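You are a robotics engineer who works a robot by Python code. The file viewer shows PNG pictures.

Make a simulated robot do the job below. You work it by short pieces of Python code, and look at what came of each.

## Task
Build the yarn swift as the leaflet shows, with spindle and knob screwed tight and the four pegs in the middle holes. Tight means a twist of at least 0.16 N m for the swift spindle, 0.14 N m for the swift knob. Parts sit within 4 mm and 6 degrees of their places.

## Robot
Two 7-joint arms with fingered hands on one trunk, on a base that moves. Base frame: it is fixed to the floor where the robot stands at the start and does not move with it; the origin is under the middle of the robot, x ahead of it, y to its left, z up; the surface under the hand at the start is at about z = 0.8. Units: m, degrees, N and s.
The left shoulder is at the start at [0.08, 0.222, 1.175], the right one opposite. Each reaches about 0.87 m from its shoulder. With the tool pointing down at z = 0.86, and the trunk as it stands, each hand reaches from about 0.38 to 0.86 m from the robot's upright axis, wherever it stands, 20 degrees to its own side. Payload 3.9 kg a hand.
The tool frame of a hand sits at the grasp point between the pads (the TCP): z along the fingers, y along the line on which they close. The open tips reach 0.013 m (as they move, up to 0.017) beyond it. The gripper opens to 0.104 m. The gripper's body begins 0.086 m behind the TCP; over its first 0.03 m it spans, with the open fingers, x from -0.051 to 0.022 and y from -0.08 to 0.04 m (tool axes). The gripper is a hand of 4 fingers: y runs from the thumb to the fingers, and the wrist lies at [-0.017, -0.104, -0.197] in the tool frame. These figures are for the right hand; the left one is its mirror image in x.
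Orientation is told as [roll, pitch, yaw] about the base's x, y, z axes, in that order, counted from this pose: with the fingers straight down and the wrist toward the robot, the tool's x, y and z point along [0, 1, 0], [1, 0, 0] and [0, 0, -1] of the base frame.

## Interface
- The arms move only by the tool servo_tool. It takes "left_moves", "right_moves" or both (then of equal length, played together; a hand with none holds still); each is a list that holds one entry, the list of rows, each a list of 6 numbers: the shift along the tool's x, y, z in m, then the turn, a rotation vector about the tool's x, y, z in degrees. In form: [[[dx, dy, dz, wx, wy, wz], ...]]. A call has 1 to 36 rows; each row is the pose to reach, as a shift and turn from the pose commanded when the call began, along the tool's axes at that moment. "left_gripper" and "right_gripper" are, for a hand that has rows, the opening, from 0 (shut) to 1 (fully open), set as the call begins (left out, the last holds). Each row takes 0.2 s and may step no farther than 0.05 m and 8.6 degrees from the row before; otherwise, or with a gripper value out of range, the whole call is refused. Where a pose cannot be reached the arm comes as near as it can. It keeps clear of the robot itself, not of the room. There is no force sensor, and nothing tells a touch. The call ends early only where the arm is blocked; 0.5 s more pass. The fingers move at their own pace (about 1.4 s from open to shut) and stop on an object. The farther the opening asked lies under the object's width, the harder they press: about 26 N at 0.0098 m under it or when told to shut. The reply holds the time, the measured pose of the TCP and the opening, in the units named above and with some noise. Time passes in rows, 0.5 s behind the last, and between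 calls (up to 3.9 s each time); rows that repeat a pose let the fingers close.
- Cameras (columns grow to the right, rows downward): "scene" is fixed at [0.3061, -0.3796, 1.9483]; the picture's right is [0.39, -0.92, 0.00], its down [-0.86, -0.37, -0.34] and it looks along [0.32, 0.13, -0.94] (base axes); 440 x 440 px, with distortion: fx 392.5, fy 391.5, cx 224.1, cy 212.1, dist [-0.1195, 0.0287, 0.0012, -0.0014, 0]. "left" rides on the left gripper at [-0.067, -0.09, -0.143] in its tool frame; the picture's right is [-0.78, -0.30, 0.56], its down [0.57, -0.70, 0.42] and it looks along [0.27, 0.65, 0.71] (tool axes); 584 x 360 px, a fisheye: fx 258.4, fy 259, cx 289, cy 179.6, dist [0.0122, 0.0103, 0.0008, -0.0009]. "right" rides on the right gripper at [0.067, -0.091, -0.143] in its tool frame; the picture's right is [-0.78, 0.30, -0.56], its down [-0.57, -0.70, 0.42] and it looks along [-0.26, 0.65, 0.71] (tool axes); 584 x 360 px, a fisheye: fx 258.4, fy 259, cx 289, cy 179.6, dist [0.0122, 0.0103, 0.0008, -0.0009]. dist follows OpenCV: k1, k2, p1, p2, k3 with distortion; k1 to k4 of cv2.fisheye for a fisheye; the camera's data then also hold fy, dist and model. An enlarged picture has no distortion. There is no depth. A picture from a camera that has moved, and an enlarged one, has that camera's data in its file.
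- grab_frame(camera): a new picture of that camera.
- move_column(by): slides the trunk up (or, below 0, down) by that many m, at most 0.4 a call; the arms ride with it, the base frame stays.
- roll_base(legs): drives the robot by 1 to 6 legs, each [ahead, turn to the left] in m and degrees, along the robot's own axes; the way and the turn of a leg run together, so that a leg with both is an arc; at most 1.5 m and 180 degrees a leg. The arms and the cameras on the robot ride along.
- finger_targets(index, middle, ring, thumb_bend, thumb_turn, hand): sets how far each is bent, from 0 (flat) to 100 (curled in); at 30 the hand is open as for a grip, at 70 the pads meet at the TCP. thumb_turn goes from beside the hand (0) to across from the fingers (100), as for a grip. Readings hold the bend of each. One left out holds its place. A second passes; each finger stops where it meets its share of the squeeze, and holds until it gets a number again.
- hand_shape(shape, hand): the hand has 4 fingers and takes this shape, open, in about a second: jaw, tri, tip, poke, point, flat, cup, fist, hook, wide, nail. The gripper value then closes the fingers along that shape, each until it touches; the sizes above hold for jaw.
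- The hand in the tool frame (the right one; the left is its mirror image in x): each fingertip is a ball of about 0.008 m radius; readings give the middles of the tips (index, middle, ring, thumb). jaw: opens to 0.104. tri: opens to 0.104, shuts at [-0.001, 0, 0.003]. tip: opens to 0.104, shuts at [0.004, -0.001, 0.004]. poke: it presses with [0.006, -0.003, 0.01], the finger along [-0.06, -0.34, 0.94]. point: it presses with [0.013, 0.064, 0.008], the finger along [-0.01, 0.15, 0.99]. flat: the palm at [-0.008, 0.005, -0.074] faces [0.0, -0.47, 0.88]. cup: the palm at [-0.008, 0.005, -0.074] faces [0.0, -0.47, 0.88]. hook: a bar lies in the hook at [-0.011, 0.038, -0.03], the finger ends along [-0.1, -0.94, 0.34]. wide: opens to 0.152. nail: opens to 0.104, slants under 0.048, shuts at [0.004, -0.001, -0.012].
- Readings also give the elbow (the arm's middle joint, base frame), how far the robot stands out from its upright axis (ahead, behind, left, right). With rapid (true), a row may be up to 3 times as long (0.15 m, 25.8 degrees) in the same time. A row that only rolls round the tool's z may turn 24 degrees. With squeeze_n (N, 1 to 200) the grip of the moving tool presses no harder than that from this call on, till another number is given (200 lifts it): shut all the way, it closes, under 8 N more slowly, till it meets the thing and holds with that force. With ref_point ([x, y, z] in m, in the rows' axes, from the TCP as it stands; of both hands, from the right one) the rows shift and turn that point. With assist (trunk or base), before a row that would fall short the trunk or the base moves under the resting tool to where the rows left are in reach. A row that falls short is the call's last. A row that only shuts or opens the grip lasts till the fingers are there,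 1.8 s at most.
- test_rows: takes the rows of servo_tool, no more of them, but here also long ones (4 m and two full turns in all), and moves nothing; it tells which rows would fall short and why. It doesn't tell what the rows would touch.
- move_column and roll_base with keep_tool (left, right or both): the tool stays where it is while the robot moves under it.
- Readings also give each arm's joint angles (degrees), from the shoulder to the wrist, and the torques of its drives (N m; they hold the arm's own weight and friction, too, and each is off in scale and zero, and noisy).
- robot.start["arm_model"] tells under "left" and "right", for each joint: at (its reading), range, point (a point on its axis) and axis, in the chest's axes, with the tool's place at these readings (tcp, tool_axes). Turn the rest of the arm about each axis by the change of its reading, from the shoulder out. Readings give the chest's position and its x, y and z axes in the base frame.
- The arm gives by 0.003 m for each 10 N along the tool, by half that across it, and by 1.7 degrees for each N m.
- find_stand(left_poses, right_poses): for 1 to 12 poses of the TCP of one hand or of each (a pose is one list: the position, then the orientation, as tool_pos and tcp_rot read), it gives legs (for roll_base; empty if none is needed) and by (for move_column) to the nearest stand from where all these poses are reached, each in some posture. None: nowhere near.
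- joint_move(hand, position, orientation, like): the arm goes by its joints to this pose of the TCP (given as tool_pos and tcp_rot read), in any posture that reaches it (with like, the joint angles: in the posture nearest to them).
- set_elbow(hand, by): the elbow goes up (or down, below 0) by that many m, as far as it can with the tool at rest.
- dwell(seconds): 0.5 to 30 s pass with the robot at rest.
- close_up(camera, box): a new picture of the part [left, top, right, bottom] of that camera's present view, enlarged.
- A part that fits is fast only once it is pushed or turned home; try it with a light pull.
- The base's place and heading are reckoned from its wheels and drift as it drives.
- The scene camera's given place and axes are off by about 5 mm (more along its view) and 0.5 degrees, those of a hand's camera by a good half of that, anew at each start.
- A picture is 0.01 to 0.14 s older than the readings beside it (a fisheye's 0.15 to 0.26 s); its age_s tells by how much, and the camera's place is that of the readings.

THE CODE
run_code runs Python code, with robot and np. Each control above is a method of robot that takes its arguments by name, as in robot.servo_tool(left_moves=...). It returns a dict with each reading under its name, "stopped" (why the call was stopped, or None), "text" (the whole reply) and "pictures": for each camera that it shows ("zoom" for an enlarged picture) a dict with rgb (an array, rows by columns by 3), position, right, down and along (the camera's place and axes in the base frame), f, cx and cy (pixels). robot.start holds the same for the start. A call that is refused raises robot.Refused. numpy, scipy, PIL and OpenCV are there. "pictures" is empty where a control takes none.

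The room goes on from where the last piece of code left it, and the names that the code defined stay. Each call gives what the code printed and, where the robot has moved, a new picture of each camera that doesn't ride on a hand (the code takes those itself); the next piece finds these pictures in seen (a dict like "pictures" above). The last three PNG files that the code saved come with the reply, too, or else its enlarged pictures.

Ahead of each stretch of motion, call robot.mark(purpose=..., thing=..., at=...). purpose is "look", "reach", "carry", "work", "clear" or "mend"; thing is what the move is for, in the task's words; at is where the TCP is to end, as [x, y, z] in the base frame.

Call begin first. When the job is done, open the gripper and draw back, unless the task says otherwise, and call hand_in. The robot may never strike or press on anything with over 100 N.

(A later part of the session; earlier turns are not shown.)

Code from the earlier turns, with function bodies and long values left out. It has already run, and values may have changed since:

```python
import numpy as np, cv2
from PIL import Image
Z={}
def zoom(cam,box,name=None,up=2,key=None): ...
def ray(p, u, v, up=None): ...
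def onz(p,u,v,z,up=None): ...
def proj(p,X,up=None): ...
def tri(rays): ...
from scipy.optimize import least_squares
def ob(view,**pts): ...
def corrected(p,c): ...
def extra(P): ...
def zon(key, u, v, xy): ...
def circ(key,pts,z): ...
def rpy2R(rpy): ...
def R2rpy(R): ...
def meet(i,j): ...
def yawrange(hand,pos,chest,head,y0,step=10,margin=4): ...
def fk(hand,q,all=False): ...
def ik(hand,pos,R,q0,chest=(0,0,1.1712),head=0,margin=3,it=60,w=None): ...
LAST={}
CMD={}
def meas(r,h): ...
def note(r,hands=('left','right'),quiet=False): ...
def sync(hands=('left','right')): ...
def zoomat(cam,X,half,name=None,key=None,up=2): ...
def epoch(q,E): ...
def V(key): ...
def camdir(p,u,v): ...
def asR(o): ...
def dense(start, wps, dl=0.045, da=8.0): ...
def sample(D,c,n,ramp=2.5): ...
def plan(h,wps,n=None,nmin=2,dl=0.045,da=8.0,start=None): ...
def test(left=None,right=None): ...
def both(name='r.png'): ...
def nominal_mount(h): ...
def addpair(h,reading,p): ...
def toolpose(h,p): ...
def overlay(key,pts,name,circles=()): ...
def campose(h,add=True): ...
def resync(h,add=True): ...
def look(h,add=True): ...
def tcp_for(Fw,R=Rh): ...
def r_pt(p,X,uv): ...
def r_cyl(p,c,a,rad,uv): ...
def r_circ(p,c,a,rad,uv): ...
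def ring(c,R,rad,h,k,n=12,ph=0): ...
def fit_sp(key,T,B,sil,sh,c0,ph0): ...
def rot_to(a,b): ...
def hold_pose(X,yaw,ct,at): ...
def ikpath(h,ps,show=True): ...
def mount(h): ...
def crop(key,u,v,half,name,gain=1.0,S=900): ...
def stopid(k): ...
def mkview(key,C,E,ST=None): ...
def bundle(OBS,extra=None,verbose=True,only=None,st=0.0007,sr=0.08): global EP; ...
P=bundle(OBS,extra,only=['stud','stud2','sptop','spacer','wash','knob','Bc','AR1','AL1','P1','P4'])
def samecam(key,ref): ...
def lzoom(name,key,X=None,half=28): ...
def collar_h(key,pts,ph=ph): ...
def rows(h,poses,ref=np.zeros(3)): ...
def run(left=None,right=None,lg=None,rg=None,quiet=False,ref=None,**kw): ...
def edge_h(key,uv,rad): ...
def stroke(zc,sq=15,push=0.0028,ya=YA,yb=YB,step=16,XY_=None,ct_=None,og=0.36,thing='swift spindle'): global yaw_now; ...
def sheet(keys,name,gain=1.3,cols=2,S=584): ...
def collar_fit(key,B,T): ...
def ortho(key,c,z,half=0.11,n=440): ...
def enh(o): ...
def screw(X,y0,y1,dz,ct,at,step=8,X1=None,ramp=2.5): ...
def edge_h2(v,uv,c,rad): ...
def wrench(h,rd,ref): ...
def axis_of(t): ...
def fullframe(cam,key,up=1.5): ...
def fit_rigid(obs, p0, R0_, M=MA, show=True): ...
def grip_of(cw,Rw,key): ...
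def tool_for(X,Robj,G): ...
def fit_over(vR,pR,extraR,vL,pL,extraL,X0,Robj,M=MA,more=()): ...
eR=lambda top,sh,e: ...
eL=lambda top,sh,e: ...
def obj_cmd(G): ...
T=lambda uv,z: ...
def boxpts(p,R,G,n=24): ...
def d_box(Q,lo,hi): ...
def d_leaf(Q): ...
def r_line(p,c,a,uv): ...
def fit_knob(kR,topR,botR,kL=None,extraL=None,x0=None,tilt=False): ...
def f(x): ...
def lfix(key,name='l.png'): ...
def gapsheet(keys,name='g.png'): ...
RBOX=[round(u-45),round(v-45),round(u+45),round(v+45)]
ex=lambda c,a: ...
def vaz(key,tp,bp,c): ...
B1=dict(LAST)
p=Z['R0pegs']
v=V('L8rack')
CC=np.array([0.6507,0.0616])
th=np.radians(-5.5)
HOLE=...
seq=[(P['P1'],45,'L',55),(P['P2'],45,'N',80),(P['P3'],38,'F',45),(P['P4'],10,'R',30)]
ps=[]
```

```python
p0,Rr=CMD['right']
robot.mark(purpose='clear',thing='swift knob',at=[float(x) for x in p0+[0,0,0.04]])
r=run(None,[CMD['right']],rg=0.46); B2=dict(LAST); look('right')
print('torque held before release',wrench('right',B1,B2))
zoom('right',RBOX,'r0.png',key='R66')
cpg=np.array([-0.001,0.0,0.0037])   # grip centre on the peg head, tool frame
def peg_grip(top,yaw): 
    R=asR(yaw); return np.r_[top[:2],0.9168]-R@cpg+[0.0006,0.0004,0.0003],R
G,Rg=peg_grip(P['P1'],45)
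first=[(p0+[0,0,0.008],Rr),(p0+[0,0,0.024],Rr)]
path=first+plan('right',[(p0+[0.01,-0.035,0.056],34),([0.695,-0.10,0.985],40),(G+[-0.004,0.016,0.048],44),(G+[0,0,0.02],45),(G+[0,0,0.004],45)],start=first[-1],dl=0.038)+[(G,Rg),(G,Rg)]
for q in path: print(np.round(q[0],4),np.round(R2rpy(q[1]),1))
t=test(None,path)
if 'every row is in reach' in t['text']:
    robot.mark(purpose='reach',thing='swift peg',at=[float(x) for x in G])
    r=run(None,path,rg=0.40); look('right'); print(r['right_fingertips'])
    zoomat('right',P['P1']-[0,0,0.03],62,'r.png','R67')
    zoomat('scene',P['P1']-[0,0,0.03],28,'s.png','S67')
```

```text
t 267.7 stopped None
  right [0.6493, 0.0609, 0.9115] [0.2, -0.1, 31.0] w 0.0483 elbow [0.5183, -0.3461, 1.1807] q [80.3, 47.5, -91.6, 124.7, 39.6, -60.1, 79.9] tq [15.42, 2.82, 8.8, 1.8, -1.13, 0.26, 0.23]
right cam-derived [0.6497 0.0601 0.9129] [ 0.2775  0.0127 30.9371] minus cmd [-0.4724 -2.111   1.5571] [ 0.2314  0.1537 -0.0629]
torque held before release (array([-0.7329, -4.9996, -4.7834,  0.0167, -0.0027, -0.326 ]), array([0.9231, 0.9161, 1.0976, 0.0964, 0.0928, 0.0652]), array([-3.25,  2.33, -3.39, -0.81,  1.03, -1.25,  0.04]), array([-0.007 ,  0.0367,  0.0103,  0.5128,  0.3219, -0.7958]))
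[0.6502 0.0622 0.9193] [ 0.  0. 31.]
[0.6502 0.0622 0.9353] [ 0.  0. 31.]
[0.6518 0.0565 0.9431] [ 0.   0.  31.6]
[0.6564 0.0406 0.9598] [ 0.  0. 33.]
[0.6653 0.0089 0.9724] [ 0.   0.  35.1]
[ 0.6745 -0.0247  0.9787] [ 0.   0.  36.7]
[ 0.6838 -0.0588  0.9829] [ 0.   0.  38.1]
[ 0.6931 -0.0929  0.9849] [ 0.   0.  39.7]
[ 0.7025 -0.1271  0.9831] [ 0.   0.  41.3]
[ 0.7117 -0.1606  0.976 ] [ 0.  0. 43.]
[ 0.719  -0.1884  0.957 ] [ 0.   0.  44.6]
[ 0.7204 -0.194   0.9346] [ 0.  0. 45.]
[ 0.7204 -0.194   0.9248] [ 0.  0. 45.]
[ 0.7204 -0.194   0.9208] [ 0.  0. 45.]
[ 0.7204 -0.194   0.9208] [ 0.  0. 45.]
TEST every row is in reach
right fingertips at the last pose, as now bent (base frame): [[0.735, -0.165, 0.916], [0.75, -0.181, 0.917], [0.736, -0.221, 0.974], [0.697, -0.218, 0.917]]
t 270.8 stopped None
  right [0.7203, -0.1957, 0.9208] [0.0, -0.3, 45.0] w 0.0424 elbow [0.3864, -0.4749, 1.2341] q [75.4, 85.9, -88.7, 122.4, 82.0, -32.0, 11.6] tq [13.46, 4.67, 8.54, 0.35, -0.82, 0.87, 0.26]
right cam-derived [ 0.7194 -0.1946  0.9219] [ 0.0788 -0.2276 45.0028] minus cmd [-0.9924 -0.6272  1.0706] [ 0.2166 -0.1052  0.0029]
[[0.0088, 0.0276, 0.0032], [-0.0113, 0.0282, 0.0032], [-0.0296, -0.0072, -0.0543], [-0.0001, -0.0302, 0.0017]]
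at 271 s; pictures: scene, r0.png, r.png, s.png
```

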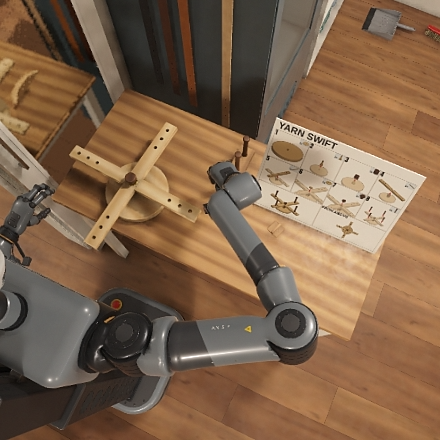

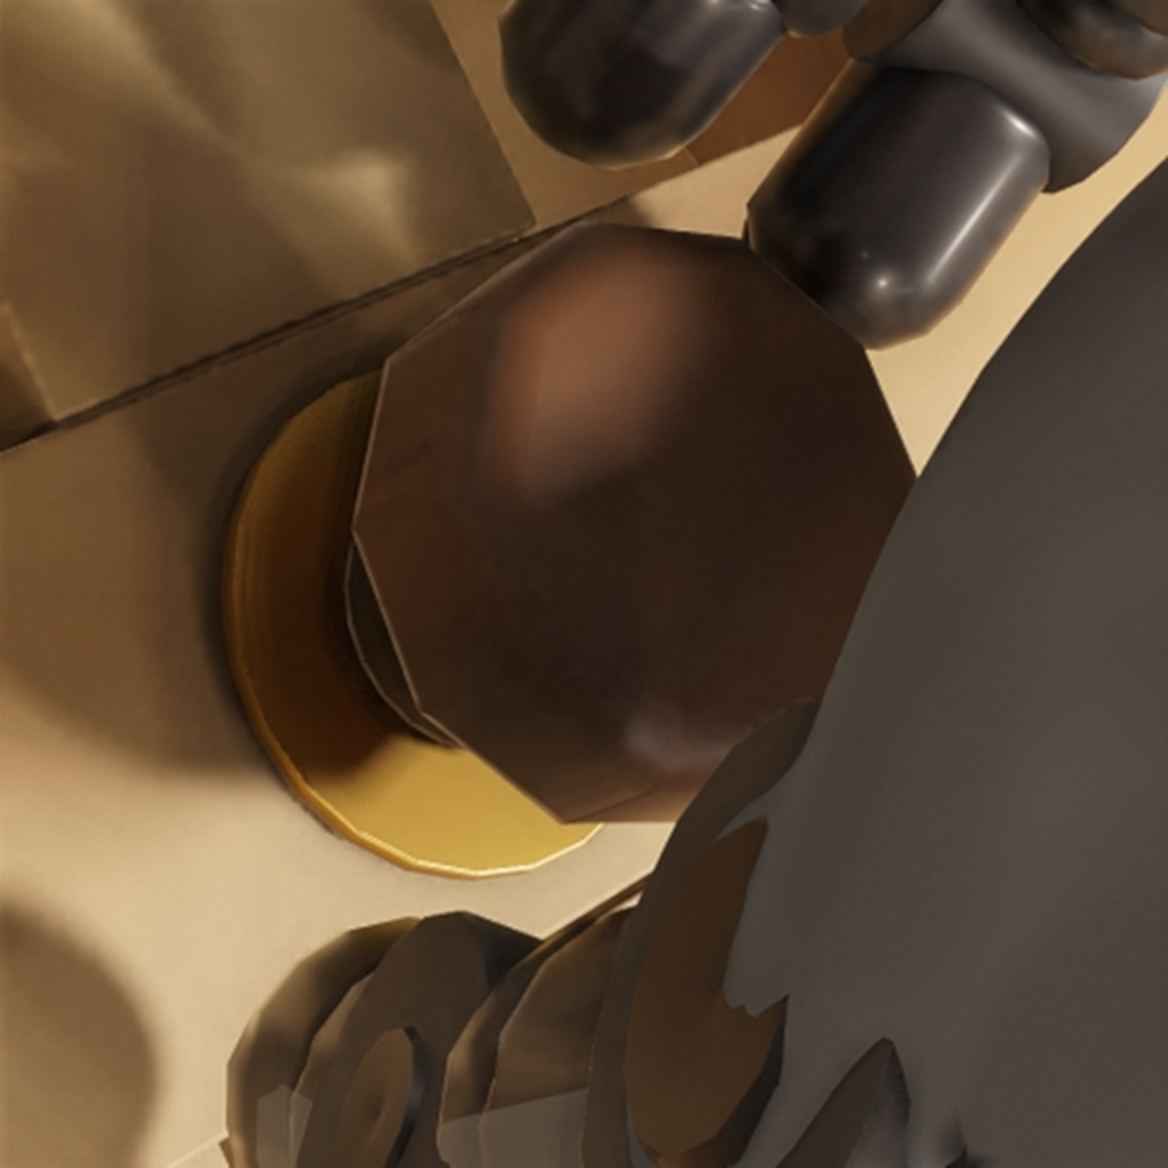

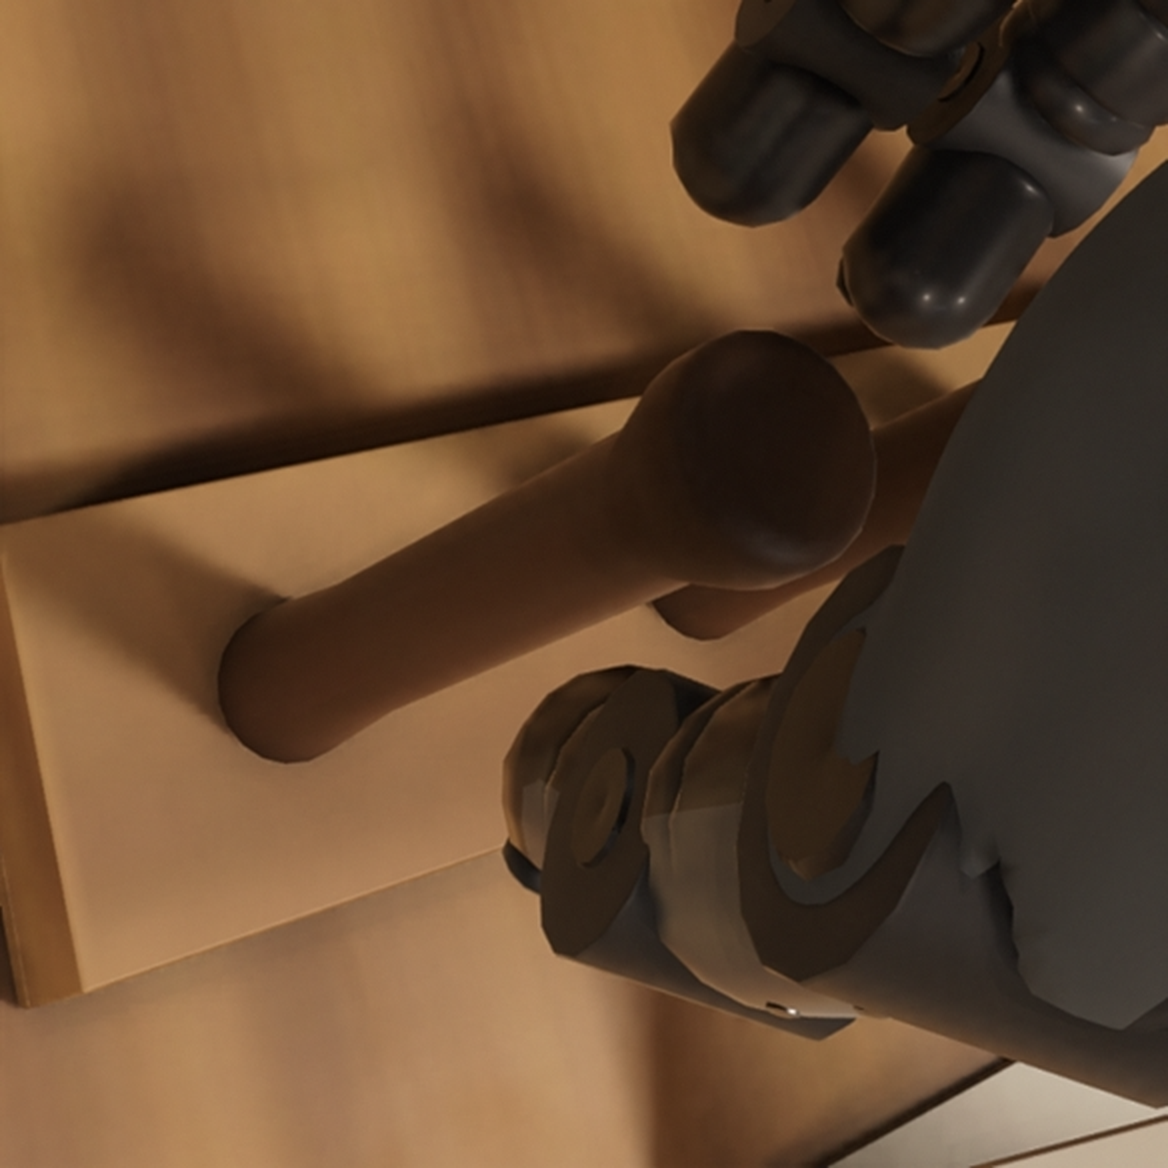

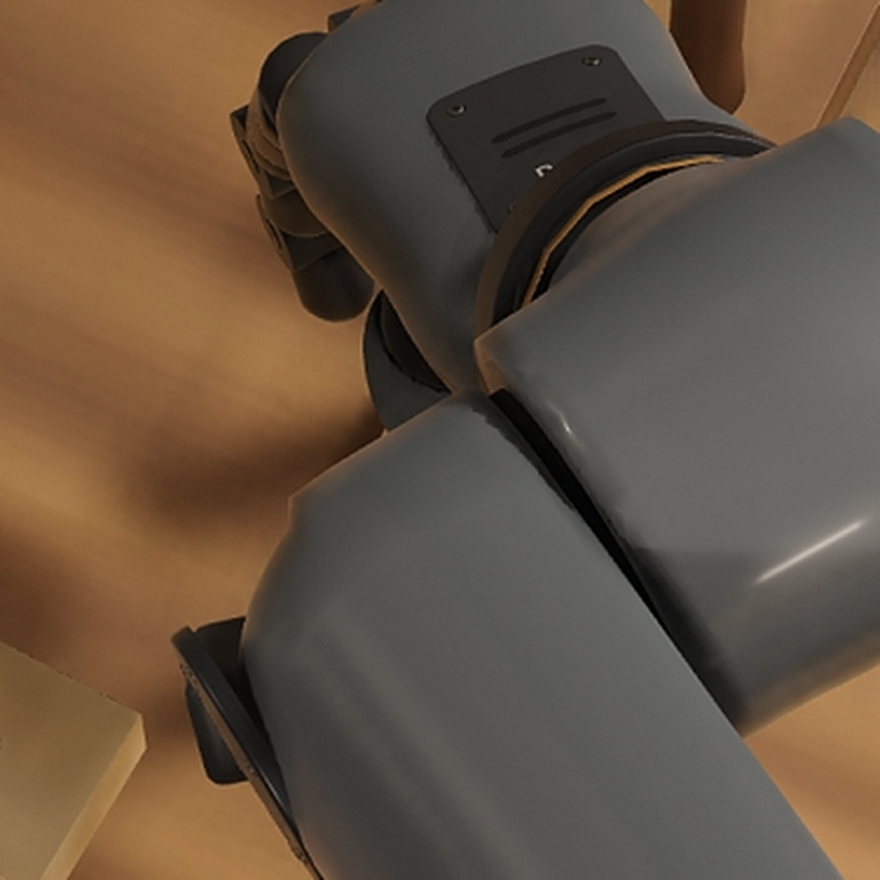

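```python
PROF=np.array([(0,0.0075),(0.0012,0.009),(0.003,0.0099),(0.007,0.0103),(0.018,0.0073),(0.078,0.0069),(0.103,0.0087)])
def r_rev(p,top,a,uv,prof=None,rng=(0,0.103)):
    prof=PROF if prof is None else prof
    o,d=ray(p,*uv); s=np.unique(np.r_[np.arange(rng[0],rng[1],0.0005),prof[(prof[:,0]>=rng[0])&(prof[:,0]<=rng[1]),0]]); r=np.interp(s,prof[:,0],prof[:,1])
    C=top-np.outer(s,a); X=o+np.outer((C-o)@a/(d@a),d); e=X-C; L=np.linalg.norm(e,axis=1); i=np.argmin(L-r)
    t=np.cross(a,e[i]/L[i]); n=np.cross(t,d); n/=np.linalg.norm(n)
    return [(L[i]-r[i])*abs(n@e[i]/L[i])*1000]
sil67=[(290,598),(250,617),(222,660),(222,710),(245,745),(290,762),(325,752),(360,572),(480,505),(610,437),(395,710),(520,657),(655,597),(655,378),(700,345),(750,330),(800,341),(845,382),(875,455),(865,520),(835,560),(790,581),(740,588)]
def fit_peg(kR,sil,x0,tilt=0.004,extra=None,zprior=None):
    vR=V(kR)
    def f(x):
        a=np.r_[x[3:5],1]; a/=np.linalg.norm(a); o=[]
        for q in sil: o+=r_rev(vR,x[:3],a,q)
        if extra: o+=extra(x[:3]+x[5:8],a)
        return np.r_[np.array(o)/0.15,x[3:5]/tilt,x[5:8]/0.0015,0 if zprior is None else (x[2]-zprior[0])/zprior[1]]
    s=least_squares(f,np.r_[x0,np.zeros(5)],x_scale=0.001,loss='soft_l1'); x=s.x
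    pos,R=toolpose('right',Z[kR]); a=np.r_[x[3:5],1]; a/=np.linalg.norm(a)
    print('res',np.round(s.fun,1)); print('top',x[:3],'tilt',np.degrees(x[3:5]),'in tool',R.T@(x[:3]-pos),R.T@a,'sd',np.sqrt(np.diag(np.linalg.inv(s.jac.T@s.jac)))[:5]*1000)
    return x[:3],a,R.T@(x[:3]-pos),R.T@a
fit_peg('R67',sil67,P['P1'])
zoomat('left',P['P1']-[0,0,0.0],13,'l.png','L67')
```

```text
res [ 1.3  0.1 -0.9 -0.   0.1  0.1  0.   1.6  1.2 -1.4  1.2  1.8 -0.8  0.6
 -0.3  0.3  0.4 -1.5 -0.3  0.9  1.2 -1.2  0.3 -3.1 -0.9  0.   0.   0.
  0. ]
top [ 0.7172 -0.1952  0.9278] tilt [-0.713 -0.216] in tool [ 0.0011 -0.0019 -0.0059] [ 0.0075 -0.0075 -0.9999] sd [0.7068 0.1249 0.8254 3.9085 1.266 ]
at 271 s; pictures: l.png
```

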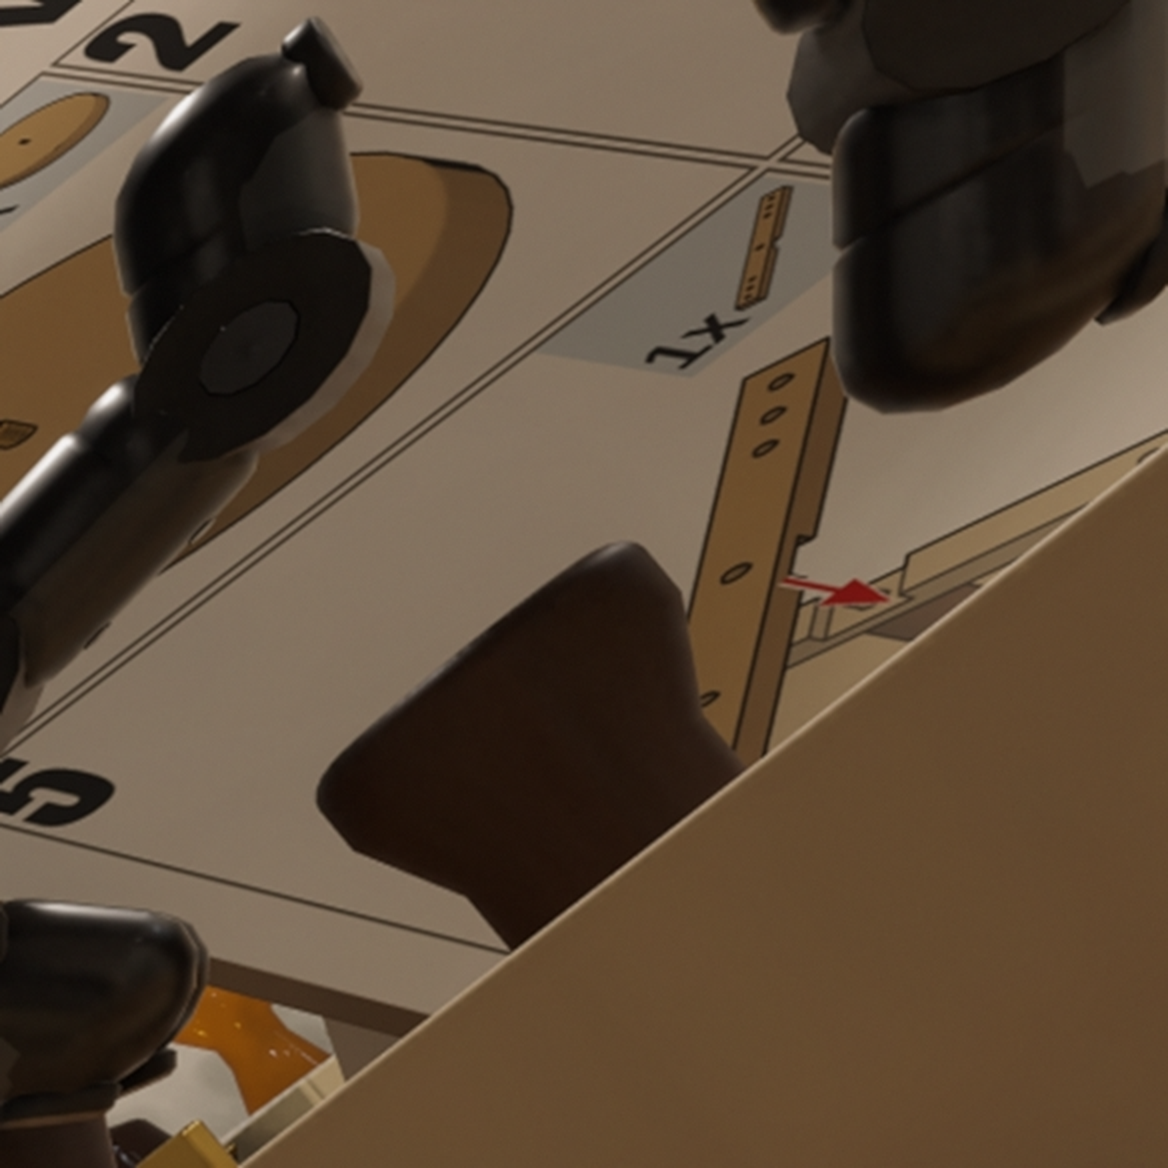

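```python
vL=V('L67'); XYp=P['P1'][:2]
def hz(v,uv,xy):
    o,d=ray(v,*uv); t=(np.array(xy[:2])-o[:2])@d[:2]/(d[:2]@d[:2]); X=o+d*t; n=np.array([-d[1],d[0]])/np.linalg.norm(d[:2])
    return round(X[2],4), round((X[:2]-xy[:2])@n,4)
for q in [(460,652),(340,755),(317,798),(352,847),(468,895),(510,945),(600,548),(630,543),(645,550),(680,595),(700,712),(745,765)]: print(q,hz(vL,q,XYp))
print('index/middle');
for q in [(205,955),(190,925),(195,1000),(160,1050),(120,905),(175,1060)]: print(q,hz(vL,q,XYp))
print('thumb')
for q in [(835,280),(836,370),(850,400),(890,412),(990,390),(1080,325),(1105,322)]: print(q,hz(vL,q,XYp))
pos,R=toolpose('right',Z['R67']); ft=np.array(LAST['right_fingertips'])
overlay('L67',[P['P1']],'o.png',circles=[(pos+R@f,None,0.008) for f in ft[[0,1,3]]])
```

```text
(460, 652) (np.float64(0.9252), np.float64(0.0027))
(340, 755) (np.float64(0.9247), np.float64(0.0107))
(317, 798) (np.float64(0.9229), np.float64(0.0131))
(352, 847) (np.float64(0.9172), np.float64(0.0133))
(468, 895) (np.float64(0.9069), np.float64(0.0102))
(510, 945) (np.float64(0.9008), np.float64(0.0102))
(600, 548) (np.float64(0.9245), np.float64(-0.0057))
(630, 543) (np.float64(0.9231), np.float64(-0.007))
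(645, 550) (np.float64(0.9218), np.float64(-0.0073))
(680, 595) (np.float64(0.9167), np.float64(-0.0072))
(700, 712) (np.float64(0.9072), np.float64(-0.0044))
(745, 765) (np.float64(0.901), np.float64(-0.0044))
index/middle
(205, 955) (np.float64(0.9178), np.float64(0.0231))
(190, 925) (np.float64(0.921), np.float64(0.0227))
(195, 1000) (np.float64(0.915), np.float64(0.0251))
(160, 1050) (np.float64(0.9132), np.float64(0.0284))
(120, 905) (np.float64(0.9269), np.float64(0.0249))
(175, 1060) (np.float64(0.9116), np.float64(0.0281))
thumb
(835, 280) (np.float64(0.9296), np.float64(-0.0217))
(836, 370) (np.float64(0.9235), np.float64(-0.0192))
(850, 400) (np.float64(0.9207), np.float64(-0.0188))
(890, 412) (np.float64(0.9178), np.float64(-0.0198))
(990, 390) (np.float64(0.9139), np.float64(-0.0237))
(1080, 325) (np.float64(0.9135), np.float64(-0.0283))
(1105, 322) (np.float64(0.9124), np.float64(-0.0292))
at 271 s; pictures: o.png
```

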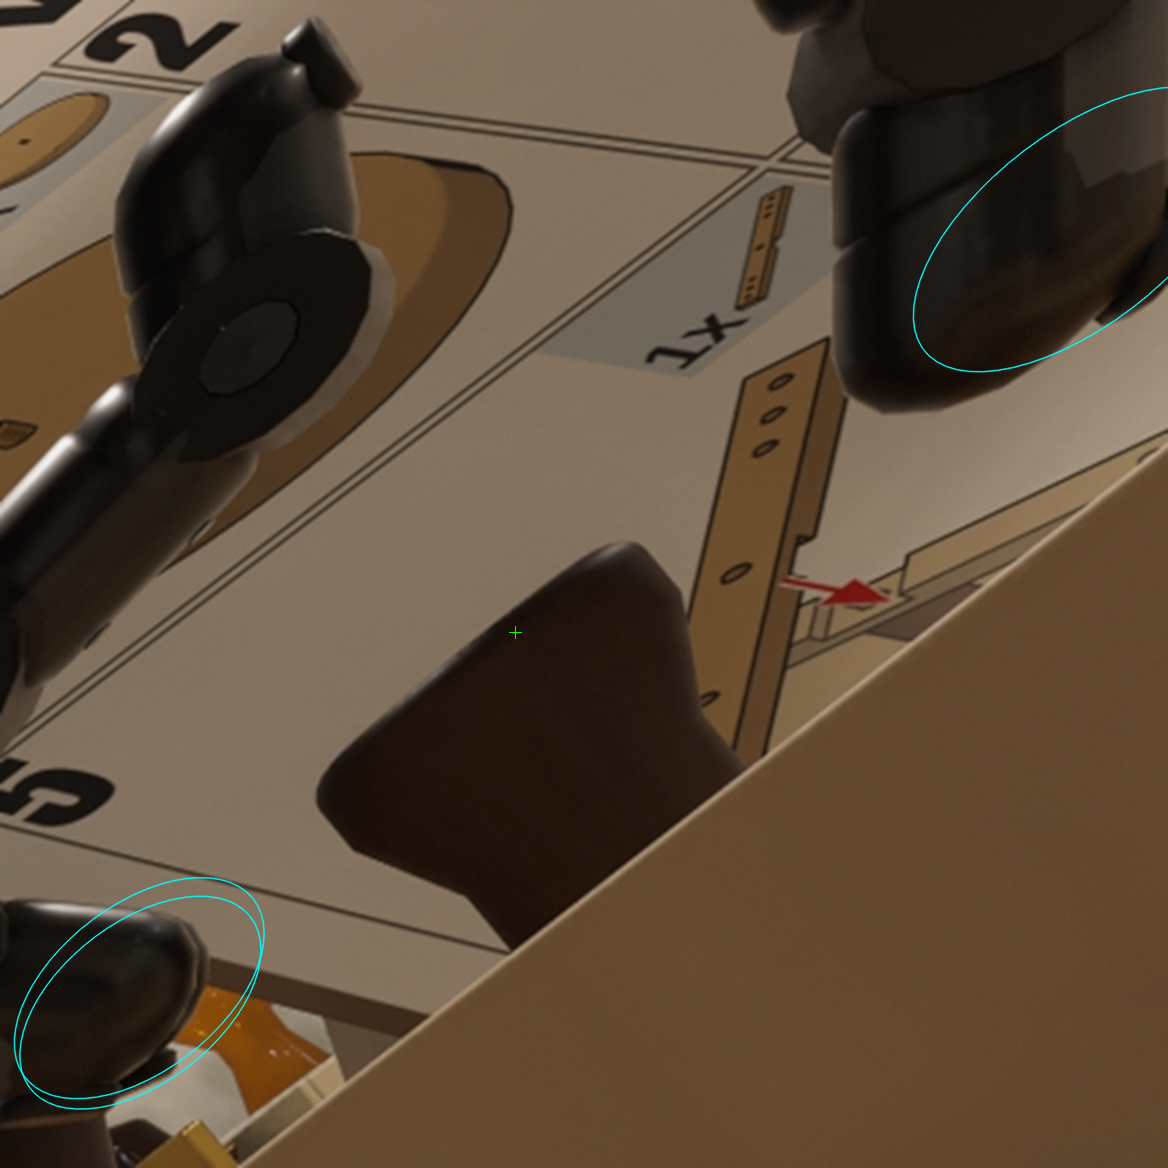

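```python
PROF=np.array([(0,0.007),(0.0006,0.008),(0.0022,0.0100),(0.0035,0.0103),(0.0082,0.0103),(0.018,0.0073),(0.078,0.0072),(0.104,0.0087)])
def r_rev(p,top,a,uv,prof=None,rng=(0,0.104)):
    prof=PROF if prof is None else prof
    o,d=ray(p,*uv); s=np.unique(np.r_[np.arange(rng[0],rng[1],0.0005),prof[(prof[:,0]>=rng[0])&(prof[:,0]<=rng[1]),0]]); r=np.interp(s,prof[:,0],prof[:,1])
    C=top-np.outer(s,a); X=o+np.outer((C-o)@a/(d@a),d); e=X-C; L=np.linalg.norm(e,axis=1); i=np.argmin(L-r)
    t=np.cross(a,e[i]/L[i]); n=np.cross(t,d); n/=np.linalg.norm(n)
    return [(L[i]-r[i])*abs(n@e[i]/L[i])*1000]
_=fit_peg('R67',sil67,P['P1'],zprior=(0.9238,0.0005))
p0,Rr=CMD['right']; p1=p0+[0,0,-0.0013]
robot.mark(purpose='reach',thing='swift peg',at=[float(x) for x in p1])
r=run(None,[(p1,Rr)]*3,rg=0,squeeze_n=10); print(r['right_fingertips']); look('right')
zoomat('right',P['P1']-[0,0,0.03],62,'r.png','R68')
zoomat('left',P['P1']-[0,0,0.0],13,'l.png','L68')
```

```text
res [ 2.   1.1 -0.7 -0.2 -0.   0.5  1.1  0.7  1.4 -0.4  0.3  1.7 -0.1  0.4
  0.6  0.   0.  -0.5  0.3 -0.2  0.8  0.4 -0.1 -0.9 -0.6  0.   0.   0.
  0.7]
top [ 0.72   -0.1948  0.9241] tilt [-0.2115 -0.1451] in tool [-0.0006  0.0003 -0.0023] [ 0.0022 -0.0004 -1.    ] sd [0.4054 0.0811 0.461  2.4826 1.2073]
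t 271.9 stopped None
  right [0.7205, -0.1947, 0.9194] [-0.1, -0.3, 45.0] w 0.0248 elbow [0.3868, -0.4747, 1.2301] q [75.3, 85.6, -88.7, 122.2, 81.8, -31.9, 11.8] tq [13.81, 5.16, 8.71, 0.02, -0.74, 0.79, 0.22]
[[0.0077, 0.0186, 0.0034], [-0.0107, 0.0166, 0.0034], [-0.0296, -0.0072, -0.0543], [0.0, -0.0208, 0.0034]]
right cam-derived [ 0.7198 -0.1958  0.9203] [-0.0367 -0.2048 45.002 ] minus cmd [-0.5288 -1.8732  0.7691] [ 0.1188 -0.1708  0.002 ]
at 272 s; pictures: scene, r.png, l.png
```

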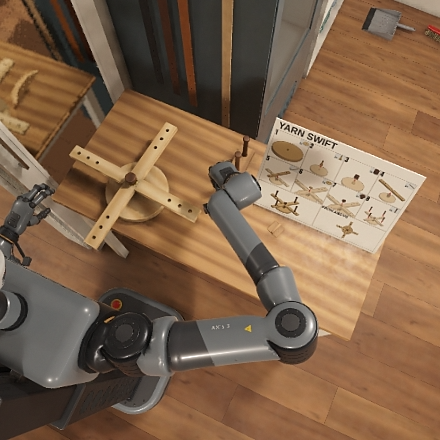

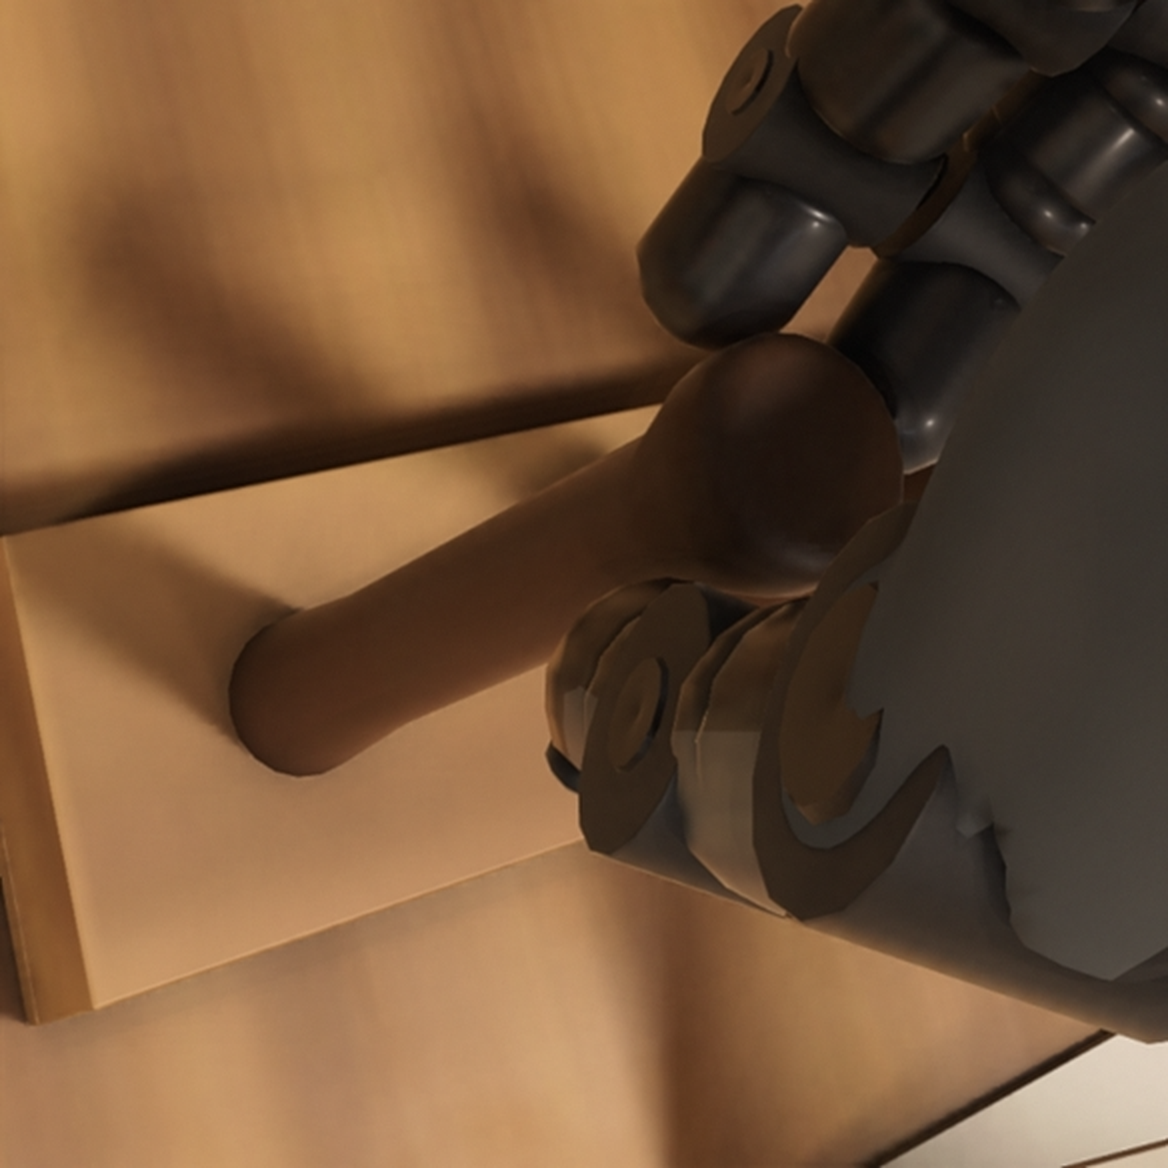

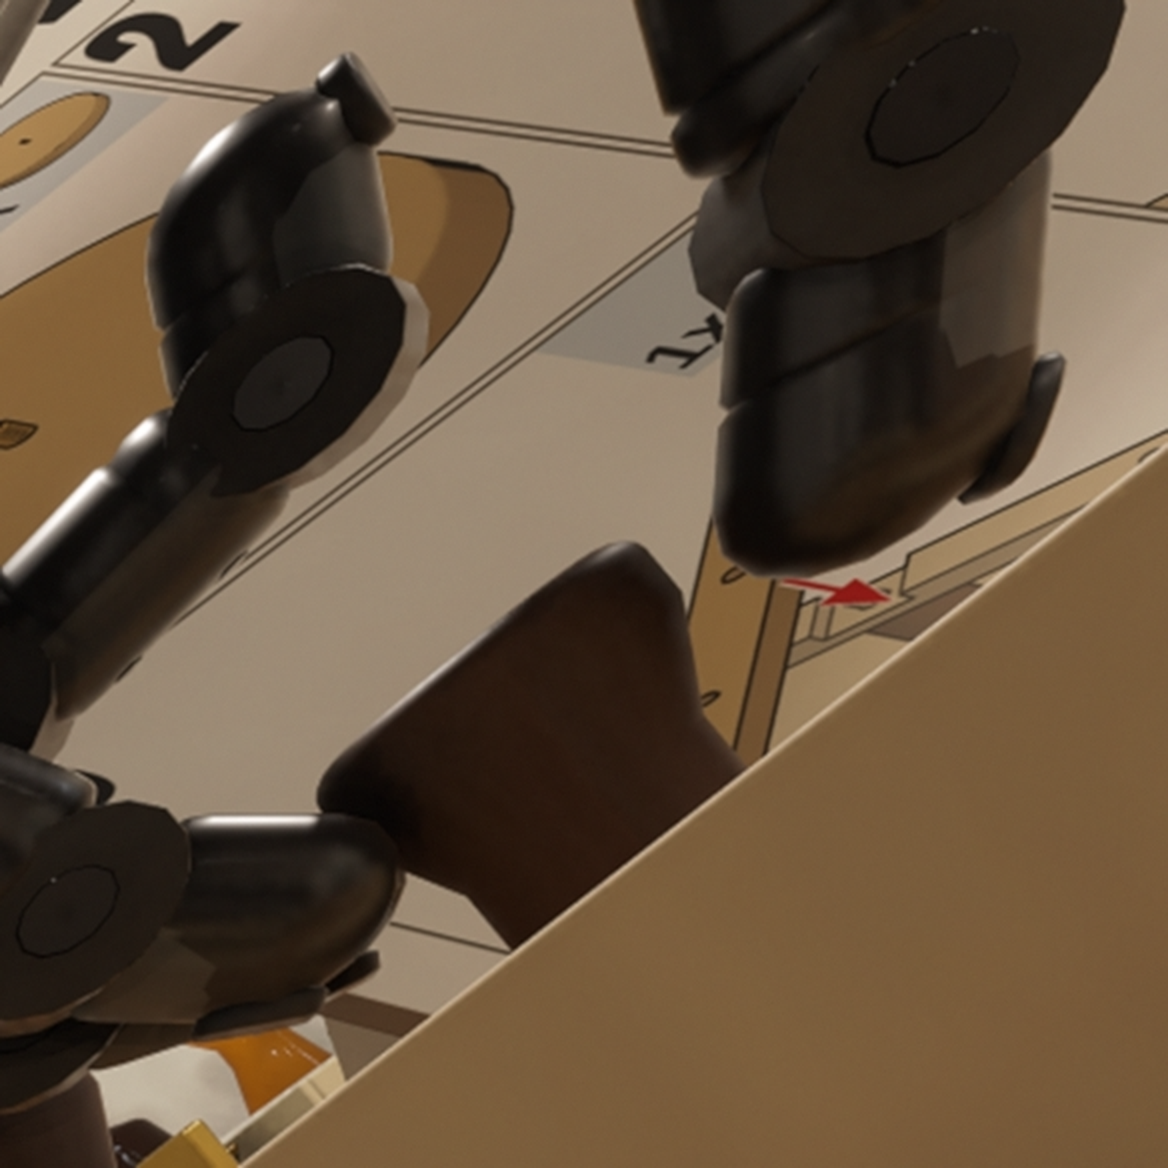

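```python
p0,Rr=CMD['right']
ps=[(p0,Rr)]+[(p0+[0,0,z],Rr) for z in (0.002,0.006,0.012,0.019,0.025,0.028,0.028)]
robot.mark(purpose='carry',thing='swift peg',at=[float(x) for x in ps[-1][0]])
r=run(None,ps,rg=0,squeeze_n=10); print(r['right_fingertips']); look('right')
zoomat('right',P['P1']-[0,0,0.03],70,'r.png','R69')
zoomat('left',P['P1']-[0,0,0.03],30,'l.png','L69')
```

```text
t 274.0 stopped None
  right [0.7197, -0.1957, 0.9472] [0.1, -0.1, 45.2] w 0.0133 elbow [0.381, -0.4794, 1.2407] q [77.5, 87.4, -86.5, 123.3, 86.3, -35.0, 9.9] tq [13.57, 4.21, 8.7, -0.44, -0.72, 0.8, 0.19]
[[0.0077, 0.0118, 0.0036], [-0.0106, 0.0121, 0.0037], [-0.0303, -0.0052, -0.0636], [0.0004, -0.0171, 0.0026]]
right cam-derived [ 0.7196 -0.1959  0.9474] [-0.0893 -0.1261 45.0754] minus cmd [-0.7967 -1.961  -0.0948] [ 0.0261 -0.1523  0.0753]
at 274 s; pictures: scene, r.png, l.png
```

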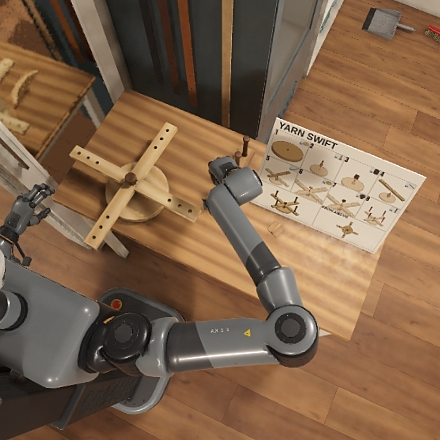

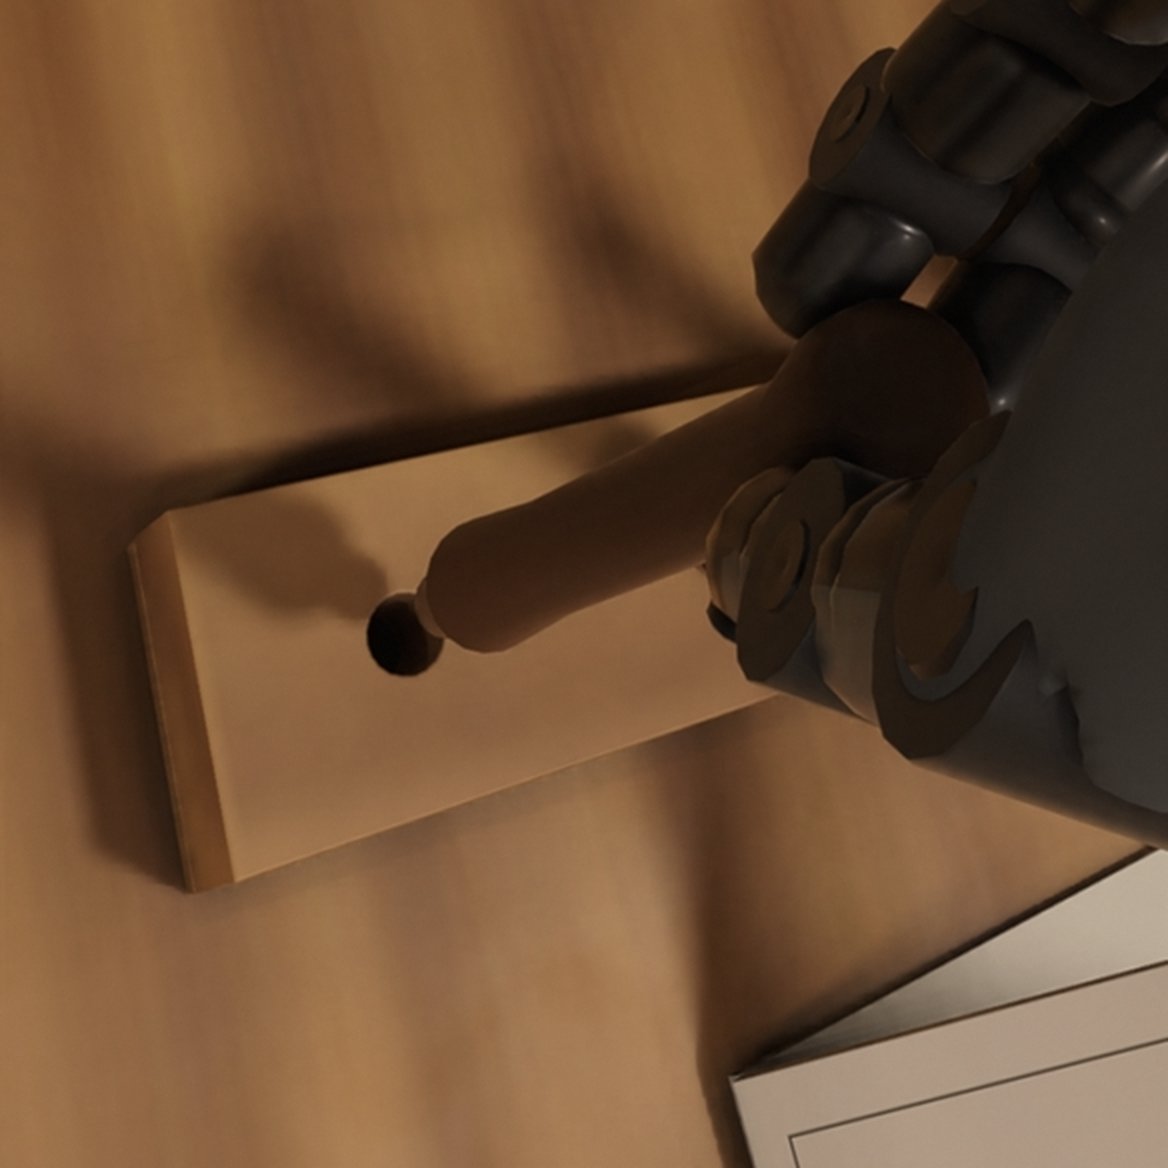

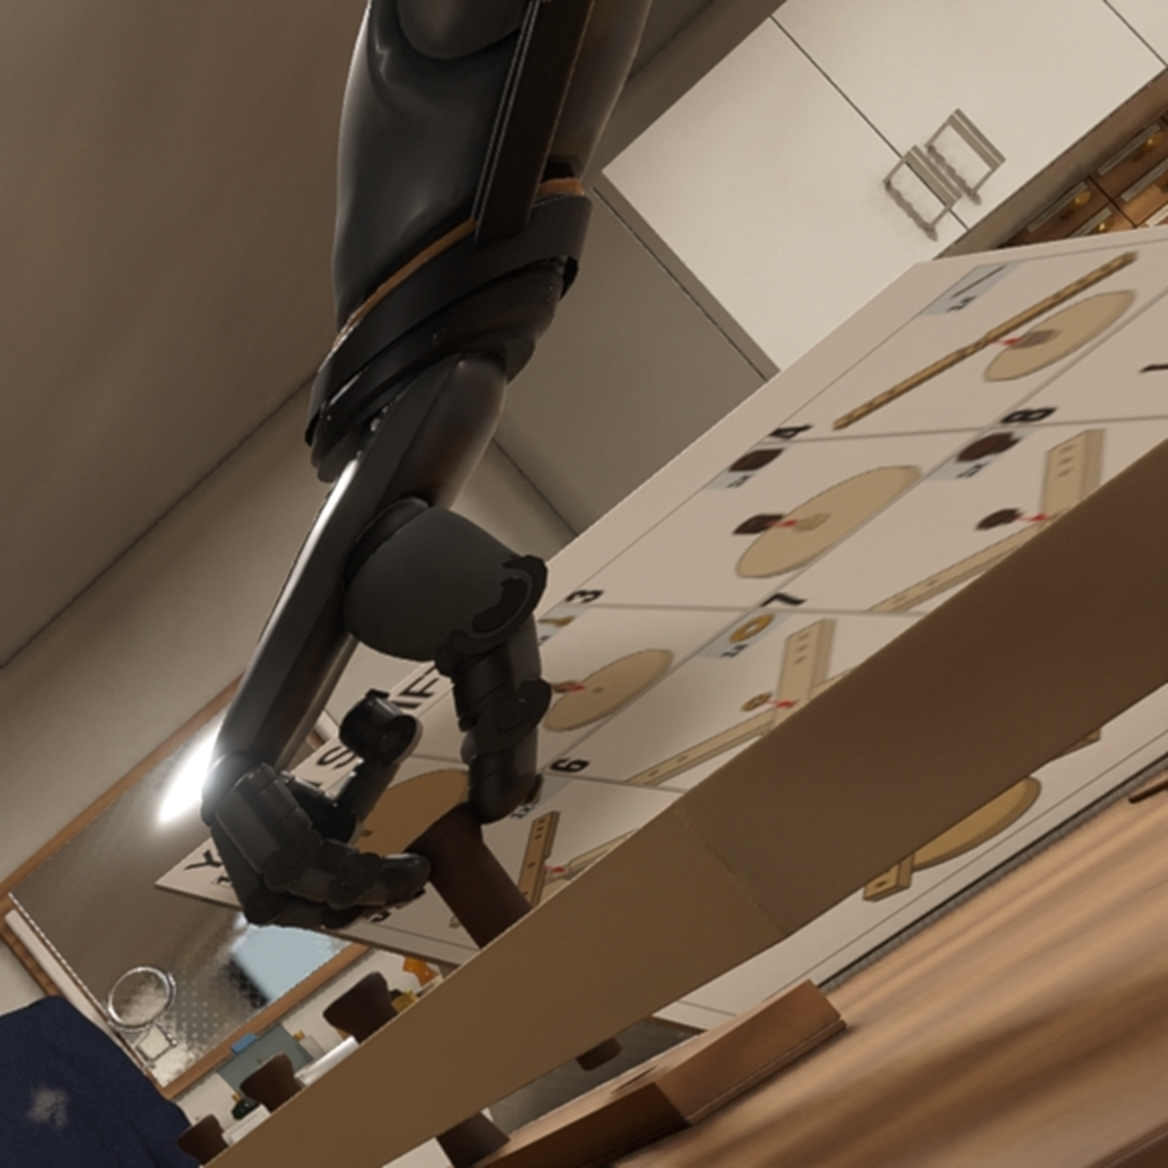

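```python
vL=V('L69')
for q in [(583,1068),(620,1052),(603,1062),(578,1058),(615,1040),(445,815),(625,1085)]: print(q,hz(vL,q,XYp))
sil69=[(470,520),(440,543),(427,585),(436,625),(465,648),(500,652),(535,503),(640,449),(765,385),(575,611),(690,569),(800,340),(850,306),(890,298),(930,310),(970,350),(988,395)]
top,a,ctop,atool=fit_peg('R69',sil69,P['P1']+[0,0,0.027],tilt=0.1,zprior=(0.9474+0.0038,0.0005))
print('hole',circ('R69',[(403,593),(367,632),(385,670),(410,676),(443,640),(380,602)],0.8205))
crop('R69',440,610,80,'c1.png',gain=1.6)
zoomat('scene',np.r_[CC,0.8885],85,'s.png','S69')
```

```text
(583, 1068) (np.float64(0.8366), np.float64(0.0096))
(620, 1052) (np.float64(0.8343), np.float64(0.0011))
(603, 1062) (np.float64(0.8344), np.float64(0.0053))
(578, 1058) (np.float64(0.8412), np.float64(0.009))
(615, 1040) (np.float64(0.8394), np.float64(0.0003))
(445, 815) (np.float64(0.9527), np.float64(-0.0026))
(625, 1085) (np.float64(0.8219), np.float64(0.0048))
res [ 3.1  0.9 -1.   0.6 -0.6  0.8 -2.2 -0.3 -0.2 -0.7  2.6  1.   0.4  0.
 -0.1  0.1  0.5 -0.1 -0.2  0.   0.   0.   0.6]
top [ 0.7214 -0.1967  0.9515] tilt [-0.7198 -0.8939] in tool [-0.0019  0.0008 -0.0041] [-0.0037 -0.0177 -0.9998] sd [0.5555 0.1419 0.6004 3.443  1.7928]
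hole (array([ 0.7213, -0.1963]), np.float64(0.005879801199462636), np.float64(6.800338447412661e-05))
at 274 s; pictures: c1.png, s.png
```

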